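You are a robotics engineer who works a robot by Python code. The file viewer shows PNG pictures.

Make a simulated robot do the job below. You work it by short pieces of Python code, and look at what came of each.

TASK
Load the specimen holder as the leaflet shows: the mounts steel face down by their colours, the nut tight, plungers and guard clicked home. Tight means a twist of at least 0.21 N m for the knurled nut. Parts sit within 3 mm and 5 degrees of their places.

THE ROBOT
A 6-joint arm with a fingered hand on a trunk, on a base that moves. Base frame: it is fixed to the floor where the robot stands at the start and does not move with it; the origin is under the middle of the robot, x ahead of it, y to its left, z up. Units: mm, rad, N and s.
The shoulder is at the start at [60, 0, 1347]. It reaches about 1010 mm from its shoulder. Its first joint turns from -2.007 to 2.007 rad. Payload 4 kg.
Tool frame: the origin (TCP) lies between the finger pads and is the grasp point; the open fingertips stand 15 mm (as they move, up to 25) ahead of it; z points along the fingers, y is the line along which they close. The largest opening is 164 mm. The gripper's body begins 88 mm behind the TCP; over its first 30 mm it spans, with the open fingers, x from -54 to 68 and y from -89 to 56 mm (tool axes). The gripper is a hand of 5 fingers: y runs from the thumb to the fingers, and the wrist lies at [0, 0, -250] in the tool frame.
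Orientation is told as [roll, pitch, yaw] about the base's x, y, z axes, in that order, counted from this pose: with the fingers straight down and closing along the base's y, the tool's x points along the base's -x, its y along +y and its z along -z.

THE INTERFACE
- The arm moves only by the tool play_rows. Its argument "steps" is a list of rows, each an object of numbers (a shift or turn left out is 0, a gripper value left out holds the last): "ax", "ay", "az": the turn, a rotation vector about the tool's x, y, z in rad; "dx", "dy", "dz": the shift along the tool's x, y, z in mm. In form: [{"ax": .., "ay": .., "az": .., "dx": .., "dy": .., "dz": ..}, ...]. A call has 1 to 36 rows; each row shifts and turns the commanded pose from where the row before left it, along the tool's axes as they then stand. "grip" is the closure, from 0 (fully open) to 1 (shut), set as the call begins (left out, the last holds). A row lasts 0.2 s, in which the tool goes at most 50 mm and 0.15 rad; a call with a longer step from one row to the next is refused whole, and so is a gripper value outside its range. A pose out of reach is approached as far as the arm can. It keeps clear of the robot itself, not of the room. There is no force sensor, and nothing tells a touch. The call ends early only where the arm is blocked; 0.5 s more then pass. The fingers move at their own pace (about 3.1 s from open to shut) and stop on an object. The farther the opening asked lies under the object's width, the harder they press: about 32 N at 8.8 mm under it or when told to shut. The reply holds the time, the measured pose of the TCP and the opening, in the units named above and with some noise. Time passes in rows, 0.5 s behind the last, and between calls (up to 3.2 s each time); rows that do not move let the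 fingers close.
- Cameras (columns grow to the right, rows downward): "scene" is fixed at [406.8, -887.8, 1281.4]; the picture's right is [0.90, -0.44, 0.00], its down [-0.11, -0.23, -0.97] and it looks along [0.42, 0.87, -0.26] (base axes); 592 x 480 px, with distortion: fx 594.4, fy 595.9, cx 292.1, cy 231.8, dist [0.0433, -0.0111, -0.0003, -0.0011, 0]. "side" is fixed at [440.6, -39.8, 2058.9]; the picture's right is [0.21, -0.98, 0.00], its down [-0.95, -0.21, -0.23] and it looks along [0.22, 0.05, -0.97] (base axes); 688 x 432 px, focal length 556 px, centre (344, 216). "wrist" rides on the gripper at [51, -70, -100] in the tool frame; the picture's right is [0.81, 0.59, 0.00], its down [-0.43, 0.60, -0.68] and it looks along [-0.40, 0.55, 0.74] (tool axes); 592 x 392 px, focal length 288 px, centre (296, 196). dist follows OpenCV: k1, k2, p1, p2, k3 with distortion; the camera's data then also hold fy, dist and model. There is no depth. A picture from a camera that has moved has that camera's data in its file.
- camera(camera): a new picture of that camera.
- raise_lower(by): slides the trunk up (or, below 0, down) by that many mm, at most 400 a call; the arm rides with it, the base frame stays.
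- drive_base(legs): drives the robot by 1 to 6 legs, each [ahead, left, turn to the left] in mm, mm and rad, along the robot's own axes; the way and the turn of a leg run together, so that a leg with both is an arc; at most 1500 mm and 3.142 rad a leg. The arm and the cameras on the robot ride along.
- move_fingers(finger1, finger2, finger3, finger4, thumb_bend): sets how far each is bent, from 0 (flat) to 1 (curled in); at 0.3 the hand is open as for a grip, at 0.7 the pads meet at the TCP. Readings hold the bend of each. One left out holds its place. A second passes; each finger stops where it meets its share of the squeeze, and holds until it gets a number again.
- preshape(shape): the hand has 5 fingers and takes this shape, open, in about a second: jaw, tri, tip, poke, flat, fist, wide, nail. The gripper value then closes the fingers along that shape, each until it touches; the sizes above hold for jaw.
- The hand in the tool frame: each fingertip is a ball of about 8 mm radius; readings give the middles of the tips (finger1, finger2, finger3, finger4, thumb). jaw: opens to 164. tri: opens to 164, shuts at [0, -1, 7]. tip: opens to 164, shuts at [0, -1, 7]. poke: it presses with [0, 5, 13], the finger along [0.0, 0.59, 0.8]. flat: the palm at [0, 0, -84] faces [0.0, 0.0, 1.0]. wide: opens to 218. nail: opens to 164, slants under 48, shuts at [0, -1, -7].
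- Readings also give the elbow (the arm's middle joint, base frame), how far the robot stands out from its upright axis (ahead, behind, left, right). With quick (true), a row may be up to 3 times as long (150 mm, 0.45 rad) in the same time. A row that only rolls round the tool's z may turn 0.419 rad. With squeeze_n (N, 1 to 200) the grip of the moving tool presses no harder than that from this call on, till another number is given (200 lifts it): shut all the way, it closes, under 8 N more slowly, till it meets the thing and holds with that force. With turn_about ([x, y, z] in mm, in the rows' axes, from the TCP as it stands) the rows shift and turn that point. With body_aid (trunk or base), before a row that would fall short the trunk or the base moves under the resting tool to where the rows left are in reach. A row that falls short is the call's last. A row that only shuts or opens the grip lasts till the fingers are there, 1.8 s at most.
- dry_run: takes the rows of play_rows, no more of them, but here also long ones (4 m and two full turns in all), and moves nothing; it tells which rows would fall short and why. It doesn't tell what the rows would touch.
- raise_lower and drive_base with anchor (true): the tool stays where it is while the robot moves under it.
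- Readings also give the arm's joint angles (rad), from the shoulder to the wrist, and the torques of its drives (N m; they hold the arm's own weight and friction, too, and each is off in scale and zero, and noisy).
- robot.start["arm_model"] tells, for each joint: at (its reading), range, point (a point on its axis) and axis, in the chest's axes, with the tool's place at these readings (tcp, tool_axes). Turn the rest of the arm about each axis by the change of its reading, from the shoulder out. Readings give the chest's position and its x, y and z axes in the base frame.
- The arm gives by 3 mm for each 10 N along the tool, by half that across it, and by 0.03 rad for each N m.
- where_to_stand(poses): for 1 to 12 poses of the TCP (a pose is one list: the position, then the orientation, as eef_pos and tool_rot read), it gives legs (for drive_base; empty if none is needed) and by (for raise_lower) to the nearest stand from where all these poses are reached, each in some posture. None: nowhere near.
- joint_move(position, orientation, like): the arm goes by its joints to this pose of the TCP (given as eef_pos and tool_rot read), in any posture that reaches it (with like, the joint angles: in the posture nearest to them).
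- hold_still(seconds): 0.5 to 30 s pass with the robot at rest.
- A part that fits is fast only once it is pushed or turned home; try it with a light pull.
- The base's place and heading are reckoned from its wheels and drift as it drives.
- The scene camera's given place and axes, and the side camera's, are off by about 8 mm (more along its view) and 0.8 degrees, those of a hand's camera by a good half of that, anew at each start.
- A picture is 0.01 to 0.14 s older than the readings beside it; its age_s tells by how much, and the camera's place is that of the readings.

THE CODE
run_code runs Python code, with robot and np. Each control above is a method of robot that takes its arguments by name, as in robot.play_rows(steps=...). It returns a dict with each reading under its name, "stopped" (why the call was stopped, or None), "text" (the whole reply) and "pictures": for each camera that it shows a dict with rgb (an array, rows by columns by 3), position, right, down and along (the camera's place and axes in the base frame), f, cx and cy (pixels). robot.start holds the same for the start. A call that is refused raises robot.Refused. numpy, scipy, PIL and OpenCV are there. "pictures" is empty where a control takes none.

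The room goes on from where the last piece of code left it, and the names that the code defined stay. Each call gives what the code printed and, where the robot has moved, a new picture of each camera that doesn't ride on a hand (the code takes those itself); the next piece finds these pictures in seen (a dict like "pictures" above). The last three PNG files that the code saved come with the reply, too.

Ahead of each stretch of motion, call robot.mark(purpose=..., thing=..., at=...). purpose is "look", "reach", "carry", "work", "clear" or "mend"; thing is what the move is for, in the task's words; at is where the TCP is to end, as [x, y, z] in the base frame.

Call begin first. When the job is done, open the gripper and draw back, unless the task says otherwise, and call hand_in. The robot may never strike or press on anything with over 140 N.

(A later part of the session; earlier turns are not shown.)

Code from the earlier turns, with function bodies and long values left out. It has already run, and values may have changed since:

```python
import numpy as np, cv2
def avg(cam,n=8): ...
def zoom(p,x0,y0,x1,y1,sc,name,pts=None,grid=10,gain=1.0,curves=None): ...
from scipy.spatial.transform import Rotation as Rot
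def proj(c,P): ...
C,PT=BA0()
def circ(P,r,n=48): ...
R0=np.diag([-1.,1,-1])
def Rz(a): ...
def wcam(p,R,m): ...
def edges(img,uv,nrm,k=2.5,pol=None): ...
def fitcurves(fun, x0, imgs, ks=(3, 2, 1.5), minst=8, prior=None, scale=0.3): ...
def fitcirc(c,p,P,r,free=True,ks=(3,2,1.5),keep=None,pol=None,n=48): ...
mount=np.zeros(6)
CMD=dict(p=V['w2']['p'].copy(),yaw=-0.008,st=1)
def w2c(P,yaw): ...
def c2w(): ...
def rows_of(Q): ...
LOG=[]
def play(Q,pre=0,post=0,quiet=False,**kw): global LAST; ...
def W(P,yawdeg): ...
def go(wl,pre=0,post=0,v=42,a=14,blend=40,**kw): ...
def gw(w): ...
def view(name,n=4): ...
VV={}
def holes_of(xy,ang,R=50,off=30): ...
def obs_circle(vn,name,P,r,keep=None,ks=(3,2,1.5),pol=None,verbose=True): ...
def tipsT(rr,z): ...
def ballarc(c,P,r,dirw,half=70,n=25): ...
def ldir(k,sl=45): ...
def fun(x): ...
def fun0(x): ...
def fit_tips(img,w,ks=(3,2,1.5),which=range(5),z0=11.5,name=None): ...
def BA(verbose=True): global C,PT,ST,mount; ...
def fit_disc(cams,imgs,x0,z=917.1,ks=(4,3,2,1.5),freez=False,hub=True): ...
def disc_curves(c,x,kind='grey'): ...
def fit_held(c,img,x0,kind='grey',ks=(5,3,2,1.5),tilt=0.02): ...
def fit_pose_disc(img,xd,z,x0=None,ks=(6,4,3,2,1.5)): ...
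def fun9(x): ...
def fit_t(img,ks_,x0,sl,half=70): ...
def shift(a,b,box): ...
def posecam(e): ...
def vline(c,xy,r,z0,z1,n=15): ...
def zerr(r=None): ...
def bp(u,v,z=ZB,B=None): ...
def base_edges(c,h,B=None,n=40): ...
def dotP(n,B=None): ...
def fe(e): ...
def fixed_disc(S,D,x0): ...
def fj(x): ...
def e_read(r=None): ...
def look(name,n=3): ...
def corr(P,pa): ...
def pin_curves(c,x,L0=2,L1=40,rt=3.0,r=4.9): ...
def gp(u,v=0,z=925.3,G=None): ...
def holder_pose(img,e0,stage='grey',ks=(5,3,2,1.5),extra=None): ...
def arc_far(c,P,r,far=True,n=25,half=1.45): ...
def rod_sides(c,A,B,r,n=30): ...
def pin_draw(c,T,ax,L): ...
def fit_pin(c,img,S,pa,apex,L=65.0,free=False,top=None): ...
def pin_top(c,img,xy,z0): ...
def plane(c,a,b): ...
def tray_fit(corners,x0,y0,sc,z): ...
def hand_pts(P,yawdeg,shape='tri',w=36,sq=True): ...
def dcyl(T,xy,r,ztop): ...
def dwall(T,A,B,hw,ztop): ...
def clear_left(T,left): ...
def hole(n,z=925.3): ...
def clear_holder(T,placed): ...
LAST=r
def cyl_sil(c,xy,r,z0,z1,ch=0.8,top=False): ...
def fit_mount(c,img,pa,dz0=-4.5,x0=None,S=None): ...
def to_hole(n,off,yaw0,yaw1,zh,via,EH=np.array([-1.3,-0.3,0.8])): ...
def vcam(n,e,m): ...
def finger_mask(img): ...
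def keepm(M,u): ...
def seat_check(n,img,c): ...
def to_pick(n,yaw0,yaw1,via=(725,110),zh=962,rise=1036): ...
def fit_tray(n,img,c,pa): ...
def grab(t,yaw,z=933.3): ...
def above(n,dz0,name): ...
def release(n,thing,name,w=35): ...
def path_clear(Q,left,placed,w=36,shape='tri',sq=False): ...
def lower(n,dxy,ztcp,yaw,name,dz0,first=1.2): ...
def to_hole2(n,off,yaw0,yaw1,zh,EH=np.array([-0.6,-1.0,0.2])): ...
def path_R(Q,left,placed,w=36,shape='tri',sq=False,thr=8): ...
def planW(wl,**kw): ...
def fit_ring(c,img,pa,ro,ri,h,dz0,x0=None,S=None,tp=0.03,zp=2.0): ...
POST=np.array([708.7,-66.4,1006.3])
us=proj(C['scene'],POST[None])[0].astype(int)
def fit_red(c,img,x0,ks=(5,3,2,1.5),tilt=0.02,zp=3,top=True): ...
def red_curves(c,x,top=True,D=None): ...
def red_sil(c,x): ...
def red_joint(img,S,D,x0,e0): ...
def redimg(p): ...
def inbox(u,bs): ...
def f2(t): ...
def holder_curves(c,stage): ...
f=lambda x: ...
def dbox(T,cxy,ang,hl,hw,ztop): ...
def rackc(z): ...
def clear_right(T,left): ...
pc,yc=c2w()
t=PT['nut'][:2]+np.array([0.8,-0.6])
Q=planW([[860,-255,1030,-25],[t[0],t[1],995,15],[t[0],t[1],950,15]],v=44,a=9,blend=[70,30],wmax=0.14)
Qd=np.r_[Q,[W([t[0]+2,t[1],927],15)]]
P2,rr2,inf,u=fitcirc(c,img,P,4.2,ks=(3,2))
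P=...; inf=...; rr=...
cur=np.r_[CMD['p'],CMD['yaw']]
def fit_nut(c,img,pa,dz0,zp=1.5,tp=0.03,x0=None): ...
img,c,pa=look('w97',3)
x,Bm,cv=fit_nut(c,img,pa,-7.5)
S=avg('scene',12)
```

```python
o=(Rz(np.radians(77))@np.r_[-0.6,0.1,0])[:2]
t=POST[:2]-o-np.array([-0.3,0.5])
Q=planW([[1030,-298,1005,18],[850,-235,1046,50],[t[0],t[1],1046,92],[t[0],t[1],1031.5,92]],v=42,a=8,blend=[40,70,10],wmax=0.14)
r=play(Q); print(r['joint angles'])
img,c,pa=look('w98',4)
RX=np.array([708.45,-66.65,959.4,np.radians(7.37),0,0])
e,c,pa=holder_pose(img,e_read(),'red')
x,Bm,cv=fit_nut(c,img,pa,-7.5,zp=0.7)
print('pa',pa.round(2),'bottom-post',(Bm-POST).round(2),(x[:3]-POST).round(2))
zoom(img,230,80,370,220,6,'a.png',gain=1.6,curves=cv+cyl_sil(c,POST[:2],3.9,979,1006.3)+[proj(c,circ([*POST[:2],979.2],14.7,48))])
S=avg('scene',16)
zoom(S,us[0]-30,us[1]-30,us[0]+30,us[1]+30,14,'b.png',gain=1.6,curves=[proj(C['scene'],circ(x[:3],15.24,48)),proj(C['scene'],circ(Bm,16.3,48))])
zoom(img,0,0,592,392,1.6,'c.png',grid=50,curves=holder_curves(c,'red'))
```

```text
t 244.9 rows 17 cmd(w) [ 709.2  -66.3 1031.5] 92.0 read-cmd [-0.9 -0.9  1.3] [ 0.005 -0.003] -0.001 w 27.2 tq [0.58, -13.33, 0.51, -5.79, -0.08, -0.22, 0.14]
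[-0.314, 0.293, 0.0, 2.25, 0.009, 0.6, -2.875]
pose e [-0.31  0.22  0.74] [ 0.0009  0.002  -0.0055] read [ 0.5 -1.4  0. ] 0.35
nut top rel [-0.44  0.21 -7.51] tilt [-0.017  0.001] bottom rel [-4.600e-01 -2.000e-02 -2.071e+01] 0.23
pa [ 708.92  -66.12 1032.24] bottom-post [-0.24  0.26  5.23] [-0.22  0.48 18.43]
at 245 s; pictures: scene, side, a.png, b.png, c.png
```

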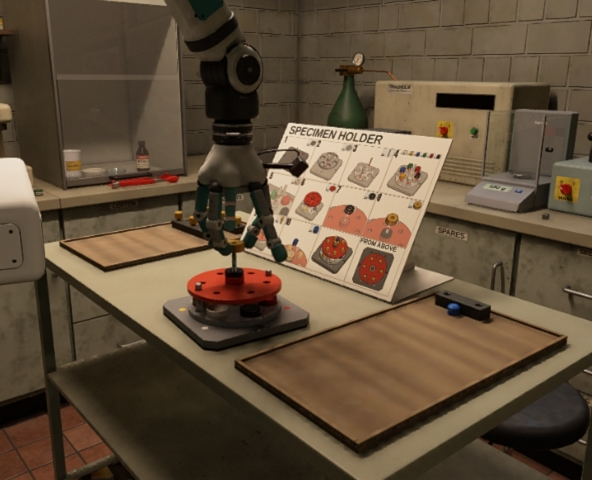

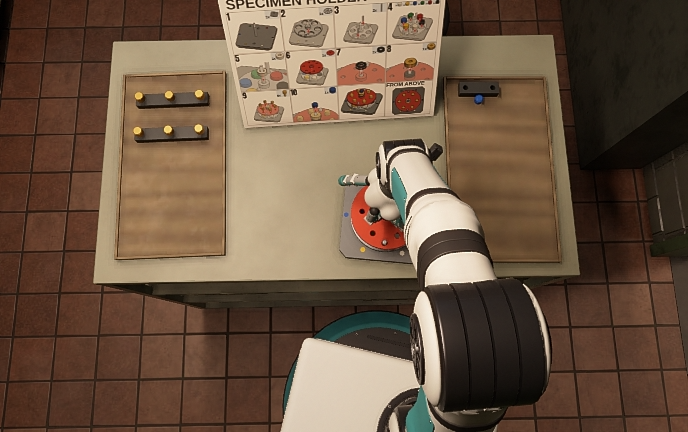

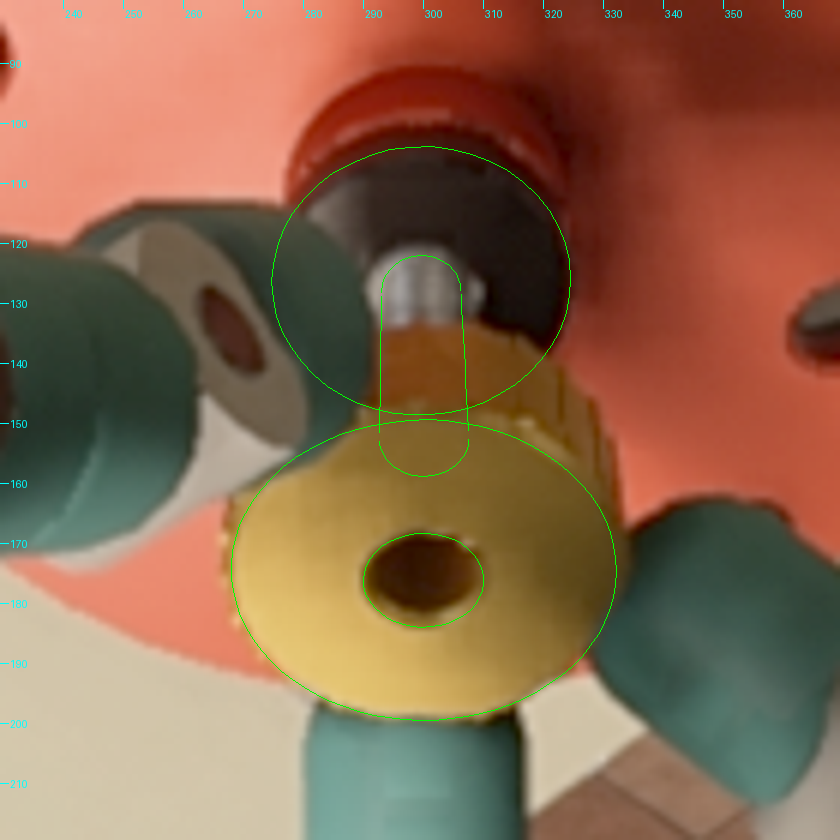

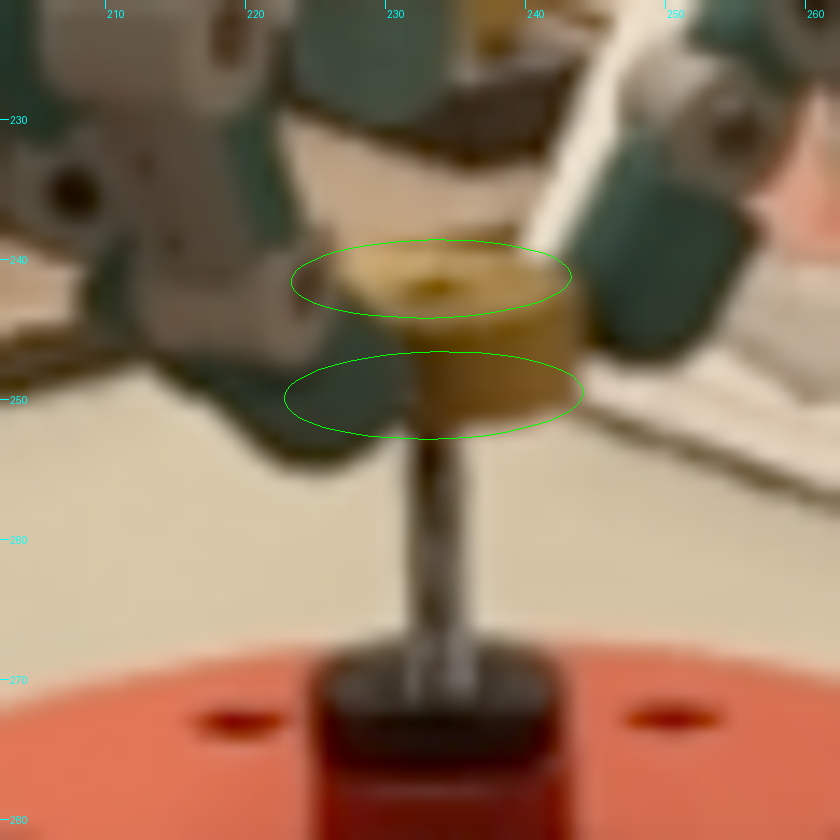

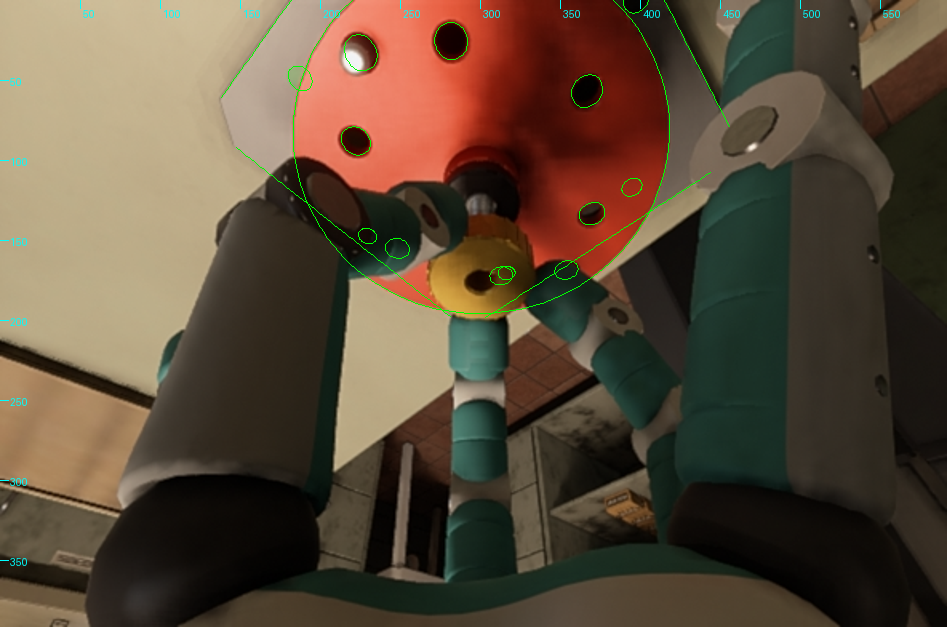

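```python
D=avg('side',24); zoom(D,383,45,440,90,16,'c.png',grid=0)
def nutstate(name,dz0=-7.5,n=3,pic=True):
    img,c,pa=look(name,n)
    e,c,pa=holder_pose(img,e_read(),'red')
    x,Bm,cv=fit_nut(c,img,pa,dz0,zp=2)
    print('  pa',pa.round(2),'nut top',x[:3].round(2),'d',(x[:2]-POST[:2]).round(2))
    if pic:
        zoom(img,230,100,370,240,6,'a.png',gain=1.5)
        S=avg('scene',12); zoom(S,us[0]-30,us[1]-25,us[0]+30,us[1]+35,14,'b.png',gain=1.6)
    return img,c,pa,x
pc,yc=c2w()
r=go([[pc[0]+0.5,pc[1]+0.1,1029,92],[pc[0]+0.5,pc[1]+0.1,1022.5,92]],v=2.5,a=1.5,blend=1)
img,c,pa,x=nutstate('w99')
```

```text
t 246.0 rows 5 cmd(w) [ 709.7  -66.2 1022.5] 92.0 read-cmd [-1.8 -0.5  0. ] [ 0.007 -0.003] -0.001 w 27.2 tq [0.58, -14.19, 0.45, -6.07, -0.1, -0.23, 0.19]
pose e [-1.05  0.31  0.04] [-0.0037  0.003  -0.005 ] read [-0.4 -1.  -1.3] 0.35
nut top rel [-0.46  0.02 -7.53] tilt [-0.014  0.005] bottom rel [ -0.53  -0.16 -20.73] 0.19
  pa [ 708.68  -65.93 1022.54] nut top [ 708.22  -65.91 1015.01] d [-0.48  0.49]
at 246 s; pictures: scene, side, c.png, a.png, b.png
```

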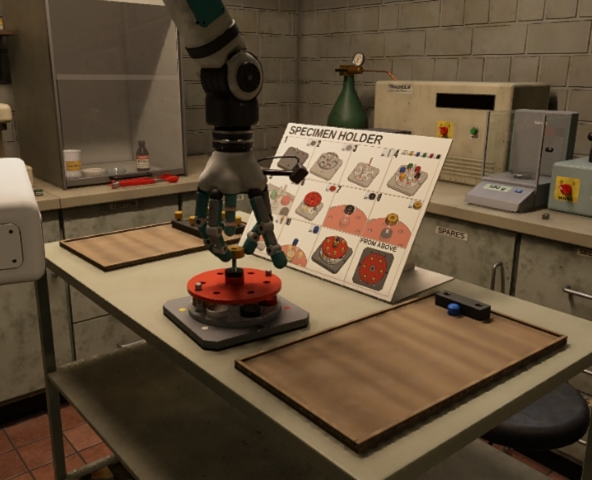

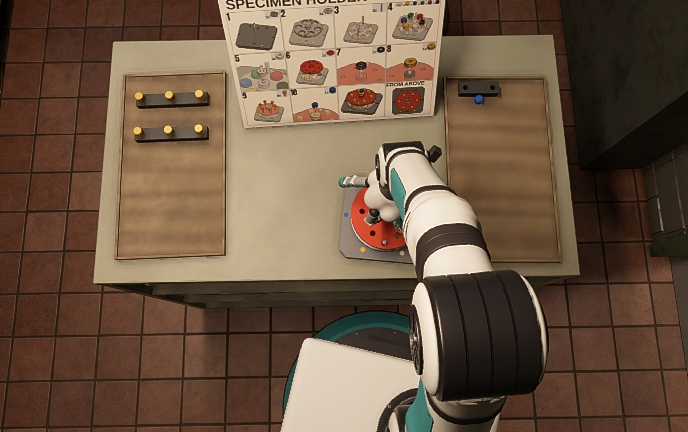

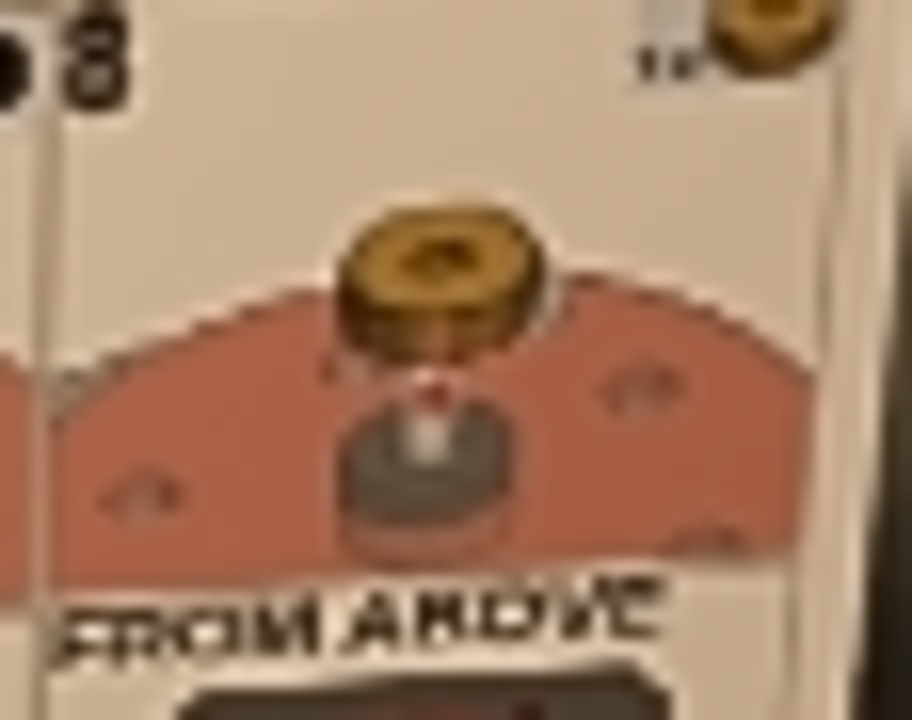

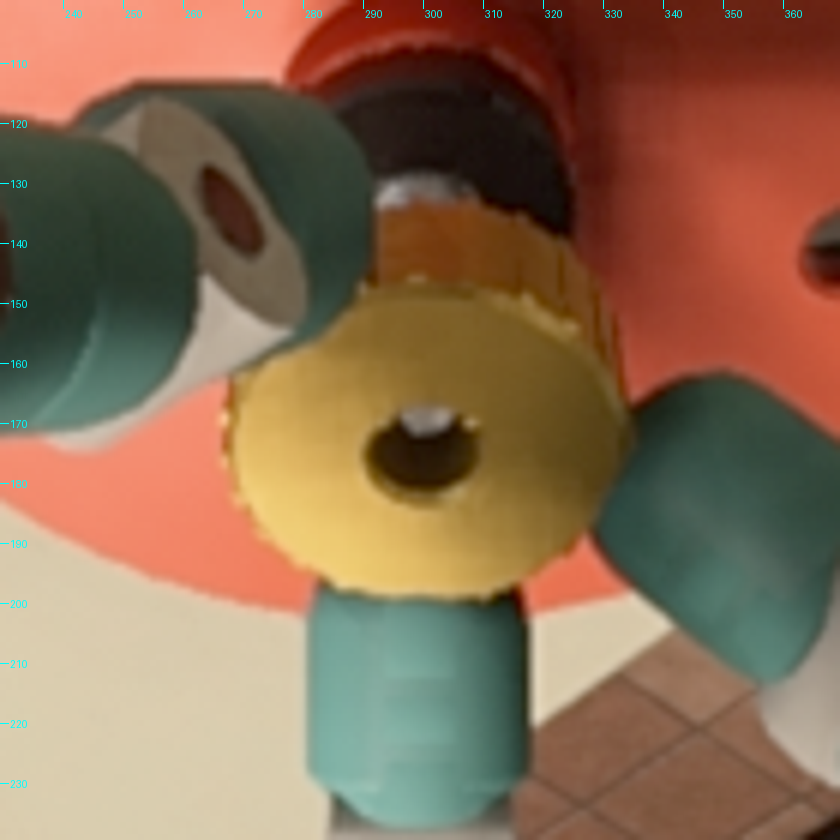

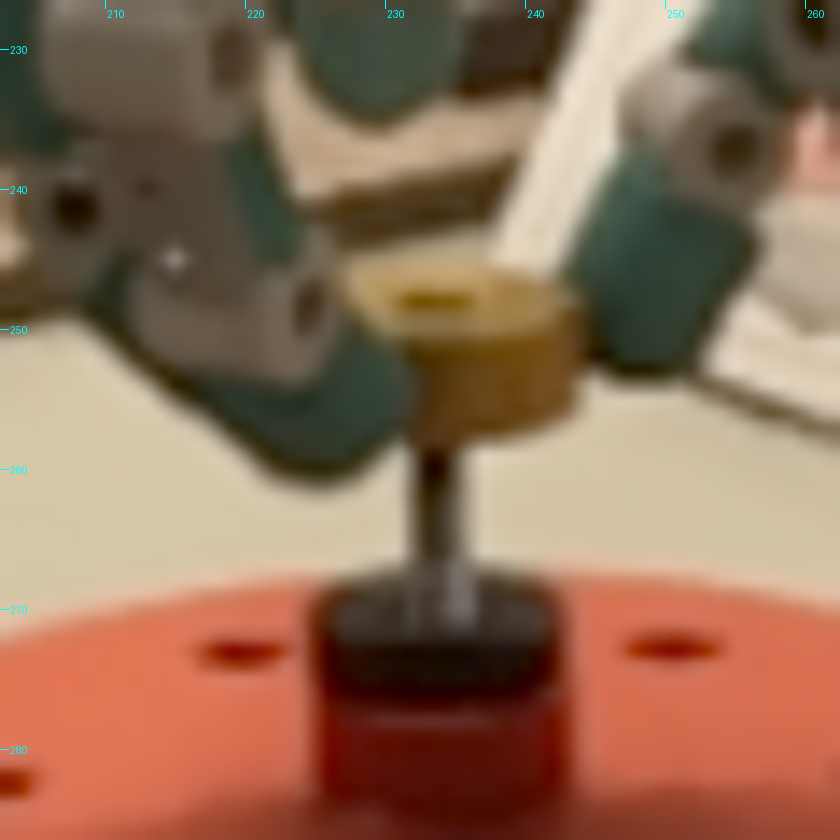

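```python
pc,yc=c2w(); xy=pc[:2]+[0.2,-0.3]; z=pc[2]
while z>1002:
    z=max(z-4.5,1001)
    r=go([[xy[0],xy[1],z,92]],v=3,a=3)
    img,c,pa,x=nutstate('tmp',n=2,pic=False)
    if (x[2]-z)>-7.5+1.6: break
img,c,pa,x=nutstate('w100')
```

```text
t 246.8 rows 3 cmd(w) [ 709.9  -66.5 1018. ] 92.0 read-cmd [-1.  -0.1  0.7] [ 0.005 -0.003] -0.001 w 27.2 tq [0.78, -13.92, 0.58, -5.27, -0.16, -0.19, 0.17]
pose e [-0.75  0.04  0.61] [ 0.0014  0.0026 -0.0056] read [ 0.4 -0.6 -0.6] 0.32
nut top rel [-0.53  0.1  -7.67] tilt [-0.009  0.014] bottom rel [-7.100e-01 -2.000e-02 -2.087e+01] 0.26
  pa [ 709.18  -66.49 1018.61] nut top [ 708.65  -66.39 1010.94] d [-0.05  0.01]
t 247.7 rows 3 cmd(w) [ 709.9  -66.5 1013.5] 92.0 read-cmd [-2.   0.5  1.3] [ 0.005 -0.003] -0.001 w 27.2 tq [-0.17, -14.05, 0.49, -5.78, -0.09, -0.23, 0.22]
pose e [-0.79  0.57  0.51] [ 0.0012  0.0011 -0.004 ] read [-0.6  0.   0. ] 0.34
nut top rel [-0.35  0.01 -7.43] tilt [-0.01   0.005] bottom rel [ -0.42  -0.12 -20.63] 0.26
  pa [ 709.14  -65.97 1014.01] nut top [ 708.79  -65.96 1006.58] d [0.09 0.44]
t 248.5 rows 3 cmd(w) [ 709.9  -66.5 1009. ] 92.0 read-cmd [-1.3 -1.5  0.6] [ 0.005 -0.003] -0.001 w 27.3 tq [1.6, -13.24, 0.54, -5.02, -0.35, -0.23, 0.16]
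pose e [-0.68 -0.27  1.3 ] [ 0.0017  0.0017 -0.0044] read [ 0.1 -2.  -0.7] 0.29
nut top rel [-0.14 -0.36 -6.71] tilt [ 0.002 -0.001] bottom rel [ -0.12  -0.33 -19.91] 0.32
  pa [ 709.25  -66.81 1010.3 ] nut top [ 709.12  -67.17 1003.6 ] d [ 0.42 -0.77]
pose e [-0.65 -0.26  1.32] [ 0.0016  0.002  -0.0044] read [ 0.1 -2.  -0.7] 0.29
nut top rel [-0.3  -0.25 -6.9 ] tilt [ 0.001 -0.   ] bottom rel [ -0.29  -0.23 -20.1 ] 0.3
  pa [ 709.28  -66.8  1010.32] nut top [ 708.99  -67.05 1003.41] d [ 0.29 -0.65]
at 249 s; pictures: scene, side, a.png, b.png
```

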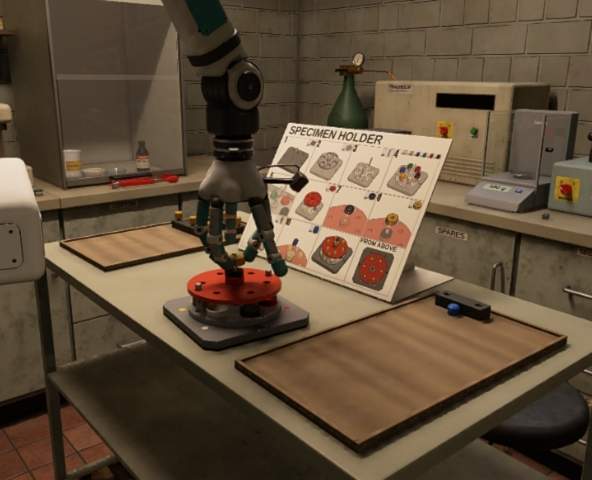

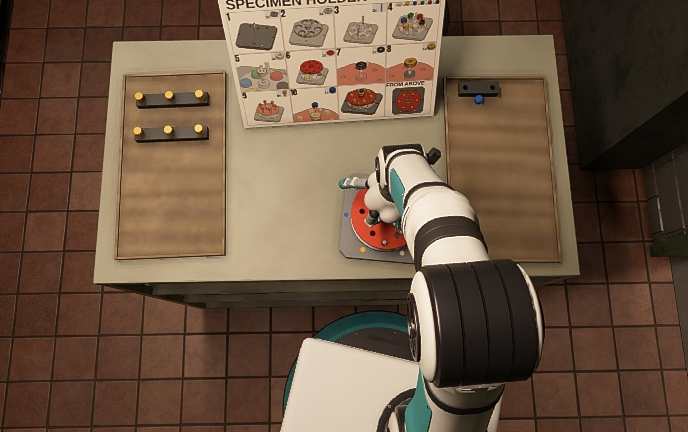

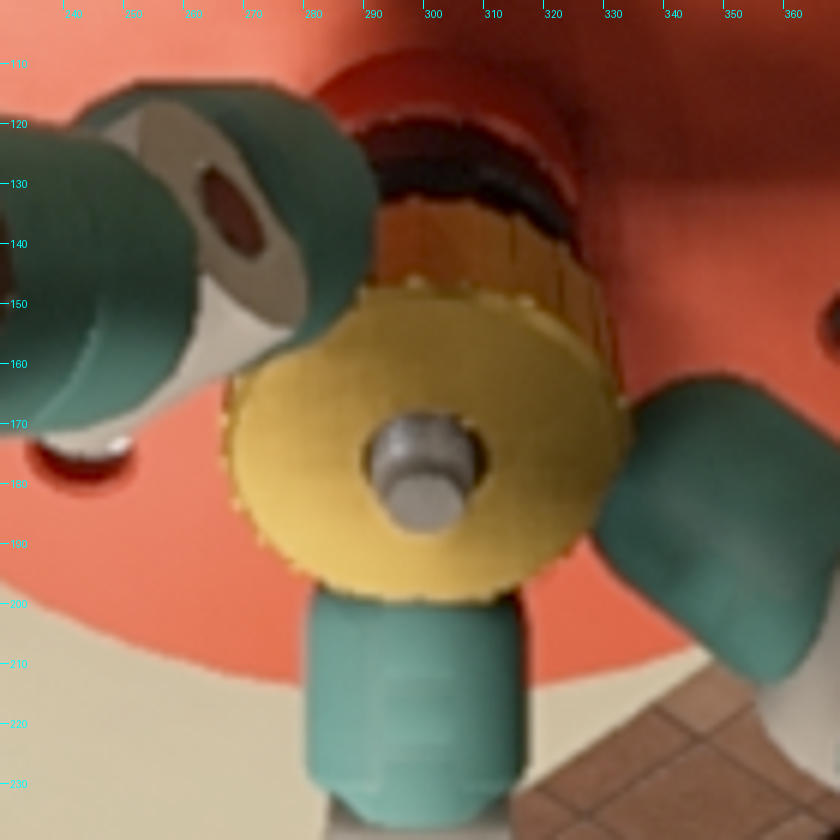

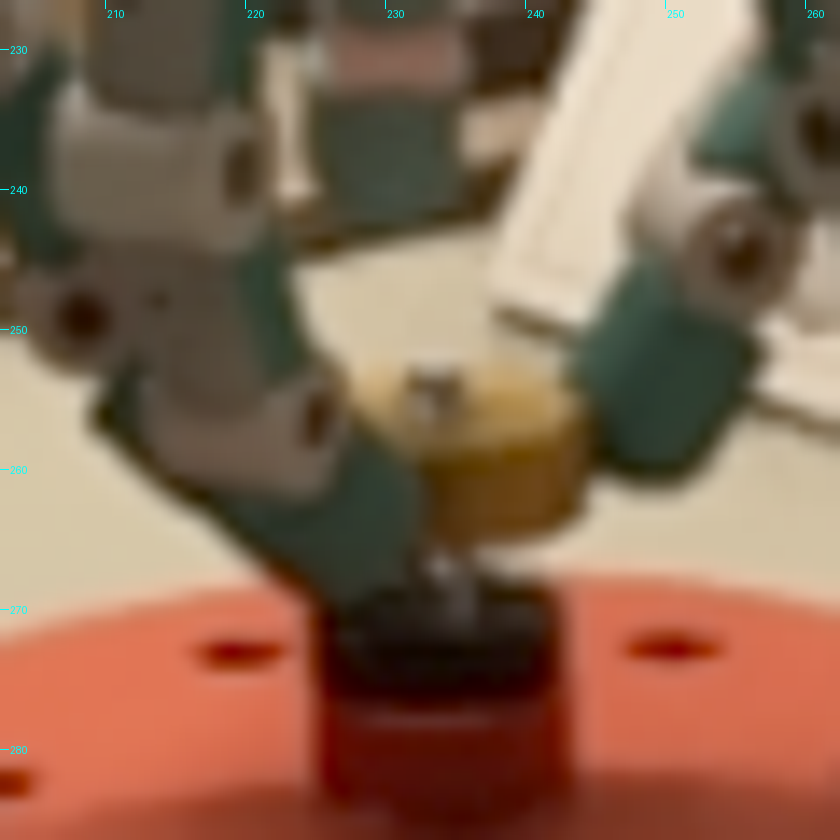

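```python
def spin(deg,wmax=0.41,acc=0.2,quiet=False,pre=0,post=0,**kw):
    "deg>0: clockwise from above"
    L=np.radians(abs(deg)); n=1
    while True:
        i=np.arange(n); vv=np.minimum(wmax,np.minimum(acc*(i+0.8),acc*(n-i-0.2)))
        if vv.sum()>=L: break
        n+=1
    vv=vv/vv.sum()*L*np.sign(deg)
    r=robot.play_rows(steps=[{'az':0.0}]*pre+[{'az':float(v)} for v in vv]+[{'az':0.0}]*post,**kw)
    global LAST; LAST=r
    if r['stopped']: print('STOPPED',r['text']); raise RuntimeError('stopped')
    CMD['yaw']-=np.radians(deg); LOG.append((CMD['p'].copy(),CMD['yaw'],r))
    if not quiet: print('t',r['time_s'],'rows',n,'yaw',round(np.degrees(c2w()[1]),1),'z',c2w()[0][2].round(1),'read-cmd',(np.array(r['eef_pos'])-CMD['p']).round(1),(np.array(r['tool_rot'][:2])).round(3),round((r['tool_rot'][2]-CMD['yaw']+np.pi)%(2*np.pi)-np.pi,3),'w',r['grip_width'],'tq',r['joint torques'])
    return r
robot.mark(purpose='work',thing='knurled nut',at=[float(CMD['p'][0]),float(CMD['p'][1]),1000.0])
pc,yc=c2w()
r=go([[pc[0]-0.2,pc[1]-0.5,1007.3,92]],v=3,a=3)
img,c,pa,x=nutstate('w101',pic=False)
zoom(img,250,120,350,215,8,'c.png',gain=1.5)
r=spin(120,wmax=0.3,acc=0.15)
img,c,pa,x=nutstate('w102')
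```

```text
t 249.0 rows 2 cmd(w) [ 709.7  -67.  1007.3] 92.0 read-cmd [-2.1 -0.6  0.9] [ 0.003 -0.005] -0.002 w 27.2 tq [1.97, -13.6, 0.46, -5.24, -0.54, -0.21, 0.15]
pose e [-0.4   0.07  1.45] [ 0.0026  0.0018 -0.0047] read [-0.7 -1.1 -0.4] 0.33
nut top rel [ 0.91 -1.16 -5.52] tilt [0.04  0.012] bottom rel [  0.75  -0.64 -18.71] 0.41
  pa [ 709.33  -66.97 1008.75] nut top [ 710.25  -68.13 1003.23] d [ 1.55 -1.73]
t 251.2 rows 9 yaw -28.0 z 1007.3 read-cmd [-2.7 -1.2 -0.4] [-0.003 -0.001] 0.003 w 27.8 tq [0.53, -15.26, 0.51, -6.36, -0.21, -0.66, 0.14]
pose e [-1.77 -0.22 -1.02] [-0.0046 -0.0127 -0.0035] read [-1.3 -1.7 -1.7] 0.59
nut top rel [-0.42  0.98 -7.23] tilt [0.    0.003] bottom rel [ -0.46   0.99 -20.43] 0.29
  pa [ 707.96  -67.26 1006.28] nut top [707.54 -66.28 999.05] d [-1.16  0.12]
at 251 s; pictures: scene, side, c.png, a.png, b.png
```

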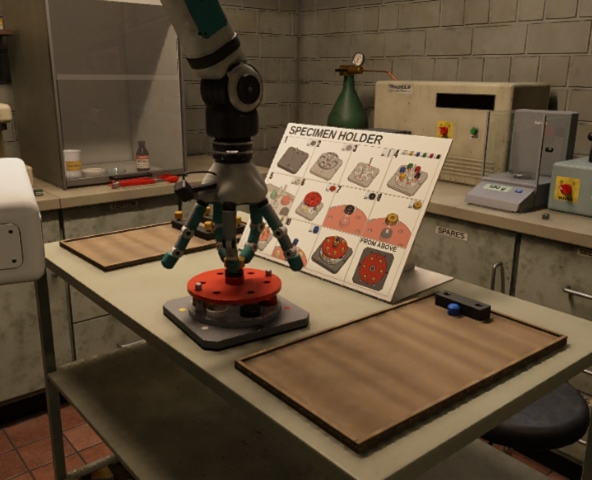

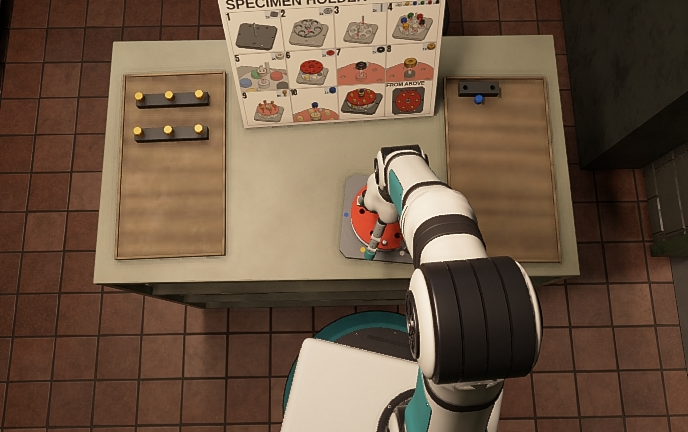

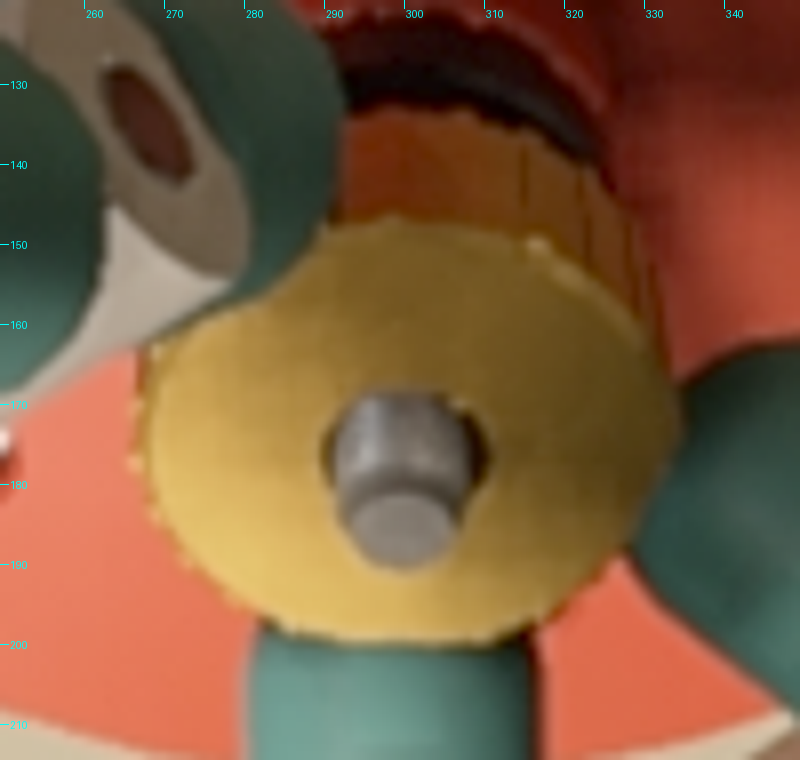

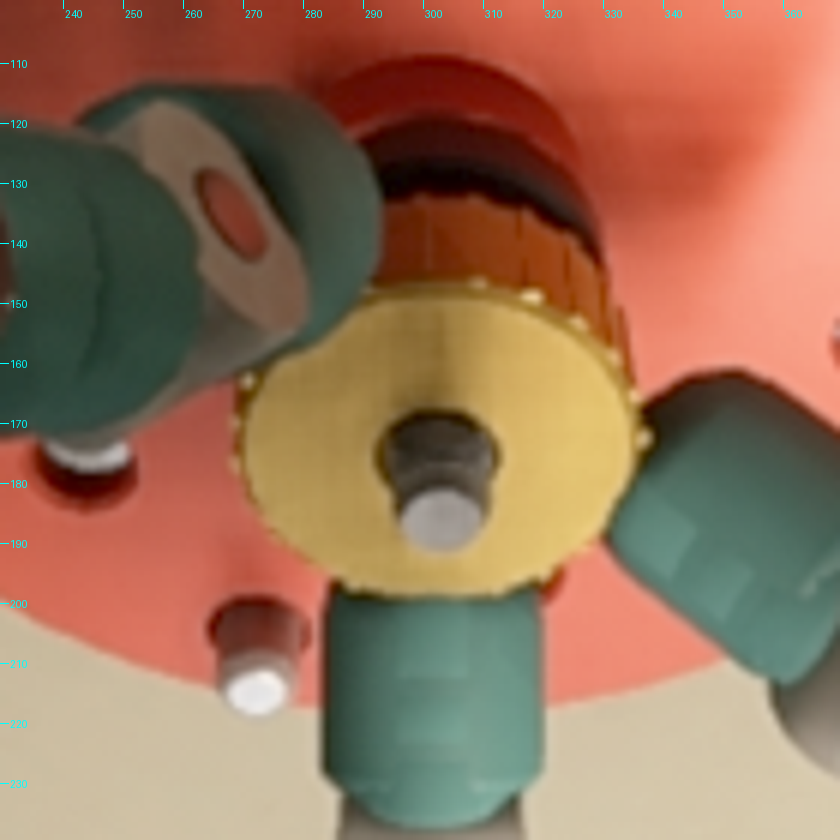

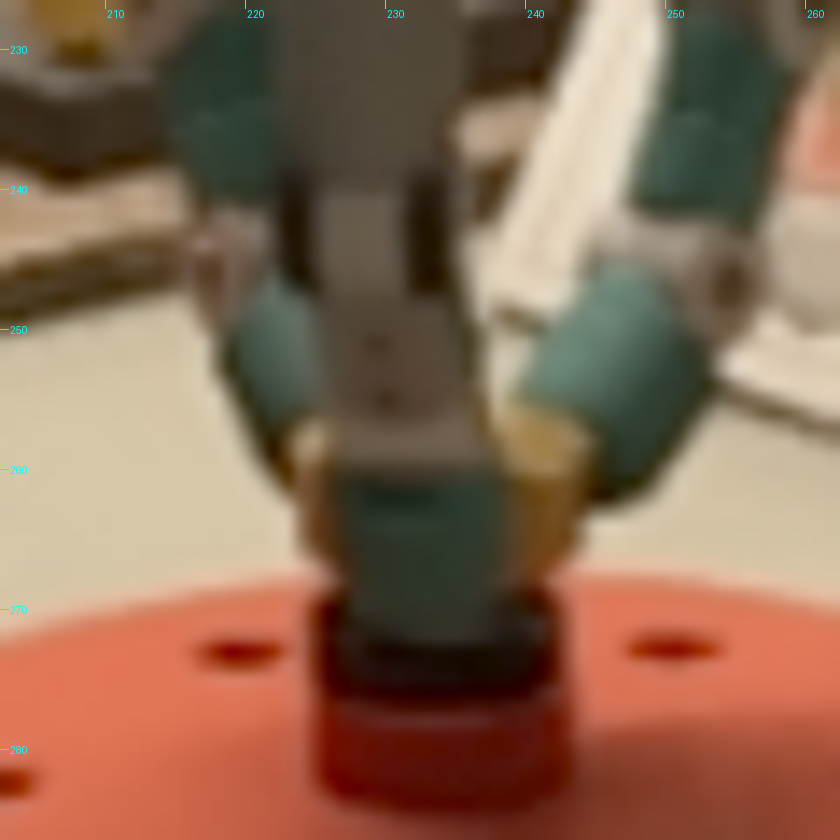

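```python
def protr(name,show=None,z0=None):
    V=VV[name]; img=V['img']; pc,yc=V['w']; e=V['e']
    c=wcam(pc+e[:3],Rot.from_rotvec(e[3:6]).as_matrix()@Rz(yc)@R0,mount); pa=pc+e[:3]
    best=None
    # nut: top plane at the known in-hand height, then the post's top on the same axis
    f=lambda y:[(0,proj(c,circ([y[0],y[1],y[2]],y[3],72)),None,None),(0,proj(c,circ([y[0],y[1],y[2]],4.78,40))[:],None,None)]
    zt=pa[2]-7.4 if z0 is None else z0
    y,inf=fitcurves(f,[pa[0],pa[1],zt,15.3],[img],ks=(5,3,2,1.5),minst=5,prior=lambda y:np.r_[(y[2]-zt)/0.05,(y[3]-15.3)/1])
    for h0 in np.arange(3,17,1.5):
        g=lambda q:[(0,proj(c,circ([y[0],y[1],y[2]+q[0]],q[1],48)),None,None)]
        q,i2=fitcurves(g,[h0,3.1],[img],ks=(2,1.5,1.5),minst=5,prior=lambda q:np.r_[(q[1]-3.1)/0.1])
        u=g(q)[0][1]; tg=np.gradient(u,axis=0); tg/=np.linalg.norm(tg,axis=1)[:,None]; off,st=edges(img['rgb'].astype(float),u,np.c_[tg[:,1],-tg[:,0]],1.5,None)
        sc=np.median(st*np.exp(-off**2/0.5))
        if best is None or sc>best[0]: best=(sc,q,i2['med'],u)
    print(name,'protrusion',best[1].round(2),'score',round(best[0],1),best[2],'nut r',y[3].round(2),'=> nut top',round(1006.3-best[1][0],2))
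    if show: zoom(img,260,140,345,225,10,show,gain=1.4,curves=[l[1] for l in f(y)]+[best[3]])
    return best[1][0]
protr('w100','a.png'); protr('w101','b.png'); protr('w102','c.png')
```

```text
w100 protrusion [5.31 3.  ] score 28.3 0.27 nut r 15.33 => nut top 1000.99
w101 protrusion [16.42  0.39] score 24.8 0.26 nut r 15.79 => nut top 989.88
w102 protrusion [7.79 3.09] score 29.3 0.22 nut r 15.16 => nut top 998.51
at 251 s; pictures: a.png, b.png, c.png
```

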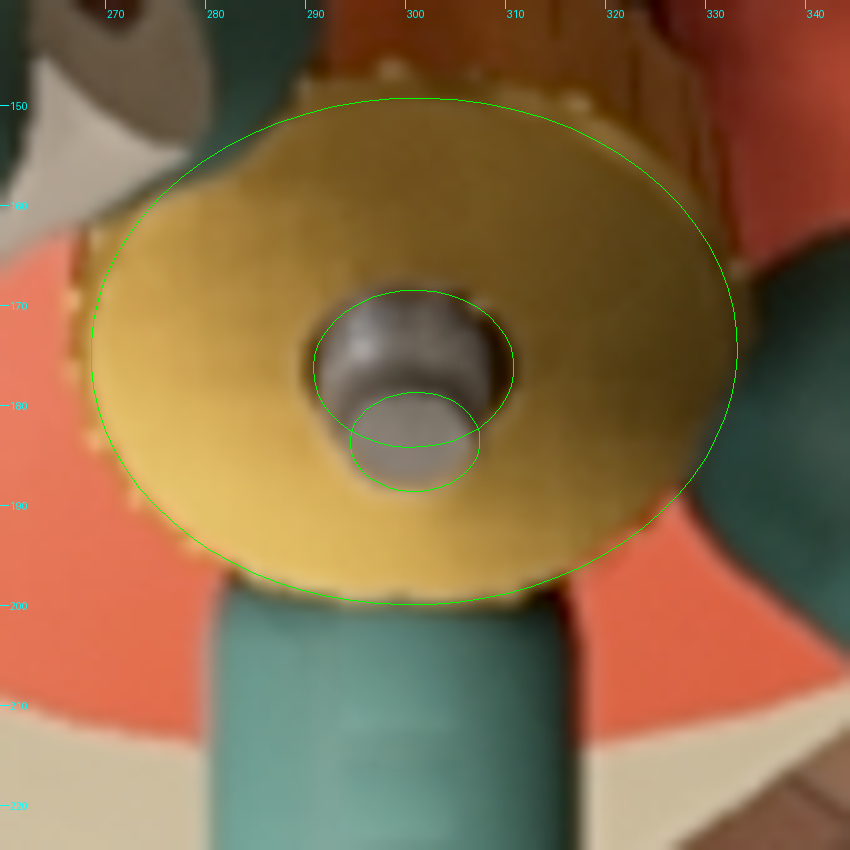

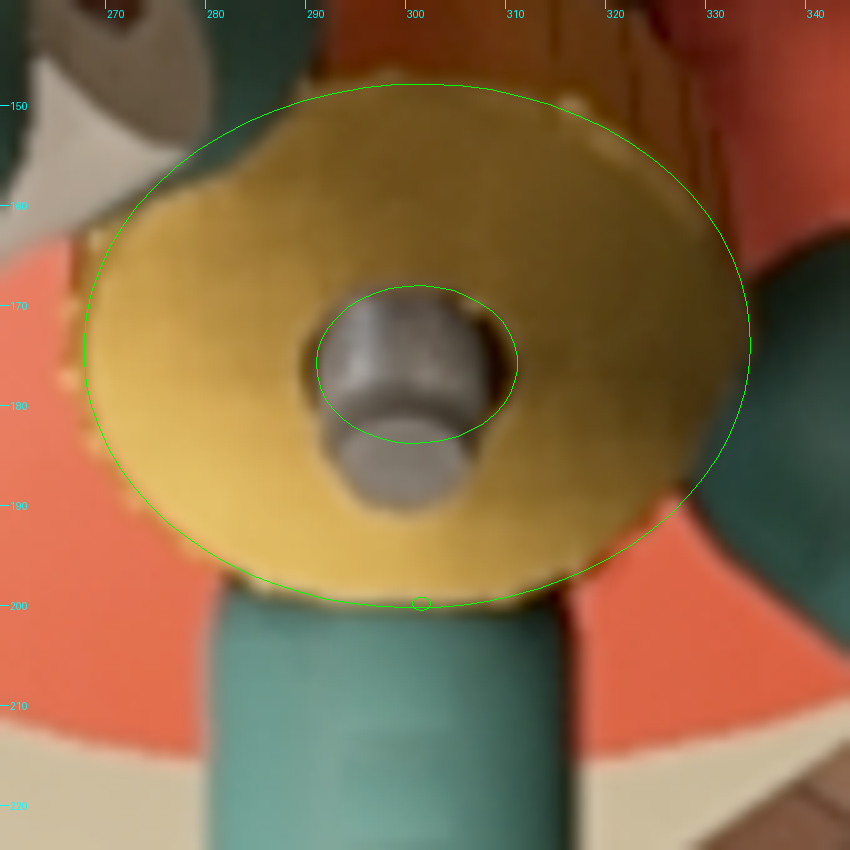

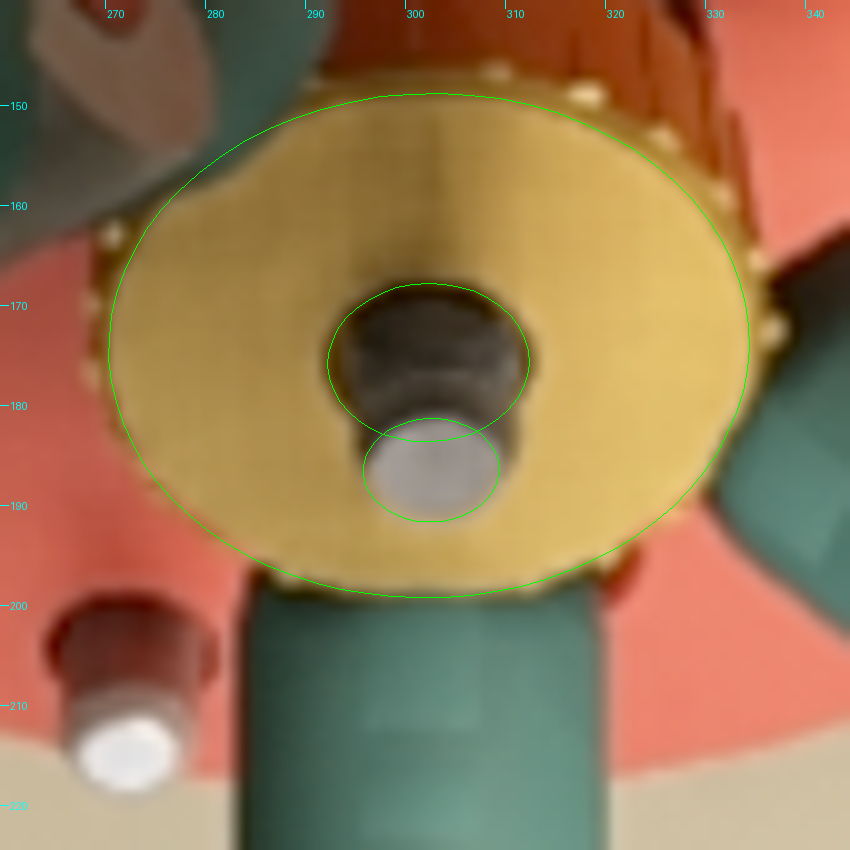

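```python
def protr(name,show=None,z0=None,hs=np.arange(3,17,1.5)):
    V=VV[name]; img=V['img']; pc,yc=V['w']; e=V['e']
    c=wcam(pc+e[:3],Rot.from_rotvec(e[3:6]).as_matrix()@Rz(yc)@R0,mount); pa=pc+e[:3]
    best=None
    f=lambda y:[(0,proj(c,circ([y[0],y[1],y[2]],y[3],72)),None,None),(0,proj(c,circ([y[0],y[1],y[2]],4.78,40))[:],None,None)]
    zt=pa[2]-7.4 if z0 is None else z0
    y,inf=fitcurves(lambda y:f([y[0],y[1],zt,y[2]]),[pa[0],pa[1],15.3],[img],ks=(5,3,2,1.5),minst=5,prior=lambda y:np.r_[(y[2]-15.3)/1]); y=np.array([y[0],y[1],zt,y[2]])
    for h0 in hs:
        g=lambda q:[(0,proj(c,circ([y[0],y[1],y[2]+q[0]],3.07,48)),None,None)]
        q,i2=fitcurves(g,[h0],[img],ks=(2,1.5,1.5),minst=5,prior=lambda q:(q-h0)*0.01)
        u=g(q)[0][1]; tg=np.gradient(u,axis=0); tg/=np.linalg.norm(tg,axis=1)[:,None]; off,st=edges(img['rgb'].astype(float),u,np.c_[tg[:,1],-tg[:,0]],1.5,None)
        sc=np.median(st*np.exp(-off**2/0.5))
        if best is None or sc>best[0]: best=(sc,q,i2['med'],u)
    print('  ',name,'protrusion',best[1].round(2),'score',round(best[0],1),best[2],'nut r',y[3].round(2),'=> nut top',round(1006.3-best[1][0],2),'nut xy rel',(y[:2]-pa[:2]).round(2))
    if show: zoom(img,255,125,350,225,9,show,gain=1.4,curves=[l[1] for l in f(y)]+[best[3]])
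    return best[1][0]
pc,yc=c2w()
r=go([[pc[0]+0.3,pc[1]+0.3,1003.3,-28]],v=3,a=3)
look('w103',3); h=protr('w103','a.png')
```

```text
t 251.9 rows 3 cmd(w) [ 710.   -66.7 1003.3] -28.0 read-cmd [-1.2 -0.6  1.8] [-0.004 -0.002] 0.004 w 27.9 tq [0.5, -13.6, 0.54, -6.18, -0.29, -0.68, 0.23]
   w103 protrusion [9.9] score 35.9 0.09 nut r 15.26 => nut top 996.4 nut xy rel [-0.68  1.24]
at 252 s; pictures: scene, side, a.png
```

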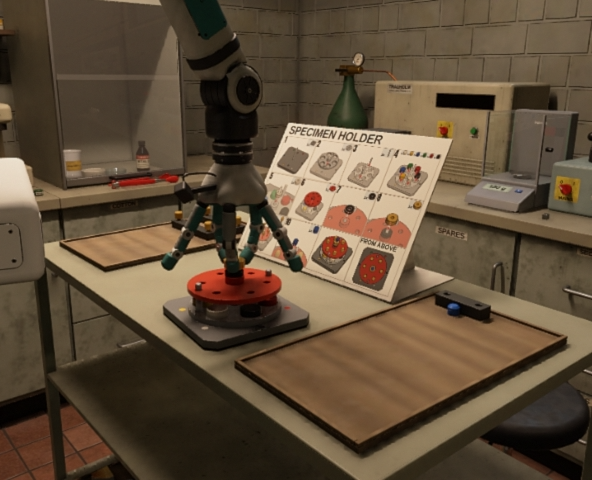

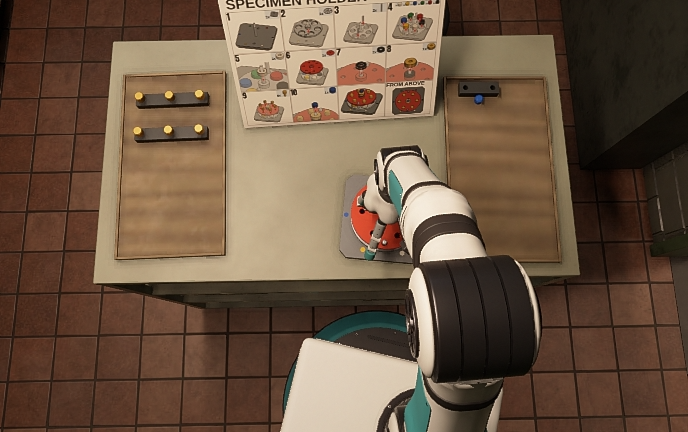

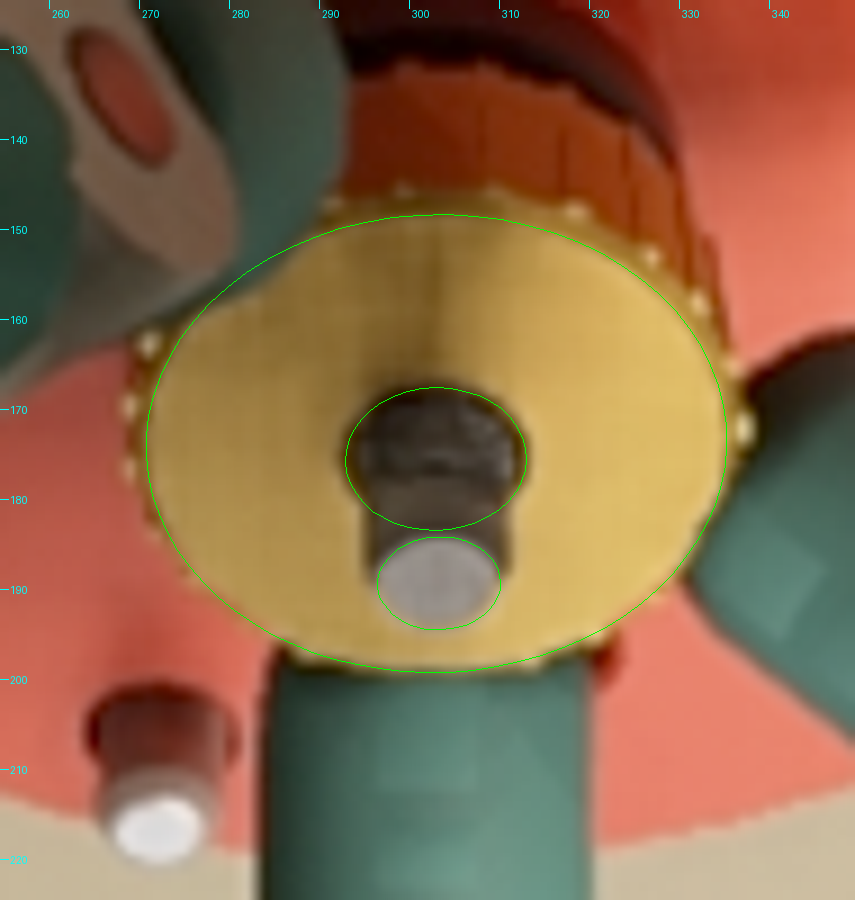

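```python
r=go([[709.5,-66.1,1001.8,-28]],v=3,a=3)
look('w104',3); h=protr('w104','b.png')
r=spin(205,wmax=0.35,acc=0.18)
look('w105',3); h=protr('w105','a.png'); print(r['joint angles'],r['fingertips'])
S=avg('scene',12); zoom(S,us[0]-30,us[1]-25,us[0]+30,us[1]+35,14,'c.png',gain=1.6)
```

```text
t 252.6 rows 2 cmd(w) [ 709.5  -66.1 1001.8] -28.0 read-cmd [-0.5 -0.8  2.8] [-0.004 -0.002] 0.004 w 28.0 tq [0.32, -13.07, 0.62, -5.61, -0.28, -0.56, 0.26]
   w104 protrusion [10.09] score 32.4 0.19 nut r 15.33 => nut top 996.21 nut xy rel [-0.42  1.14]
t 255.3 rows 12 yaw -233.0 z 1001.8 read-cmd [ 0.3 -0.3  2.6] [ 0.005 -0.002] 0.004 w 27.3 tq [1.13, -13.5, 0.5, -5.88, -0.5, -0.62, 0.21]
   w105 protrusion [11.54] score 18.0 0.21 nut r 15.98 => nut top 994.76 nut xy rel [-0.23  0.13]
[-0.316, 0.367, 0.0, 2.244, 0.003, 0.534, 2.798] [[94.2, -30.8, 4.1], [11.9, 17.7, 6.1], [-13.2, 17.6, 7.0], [-93.7, -30.1, 3.1], [-0.1, -21.1, 5.7]]
at 255 s; pictures: scene, side, b.png, a.png, c.png
```

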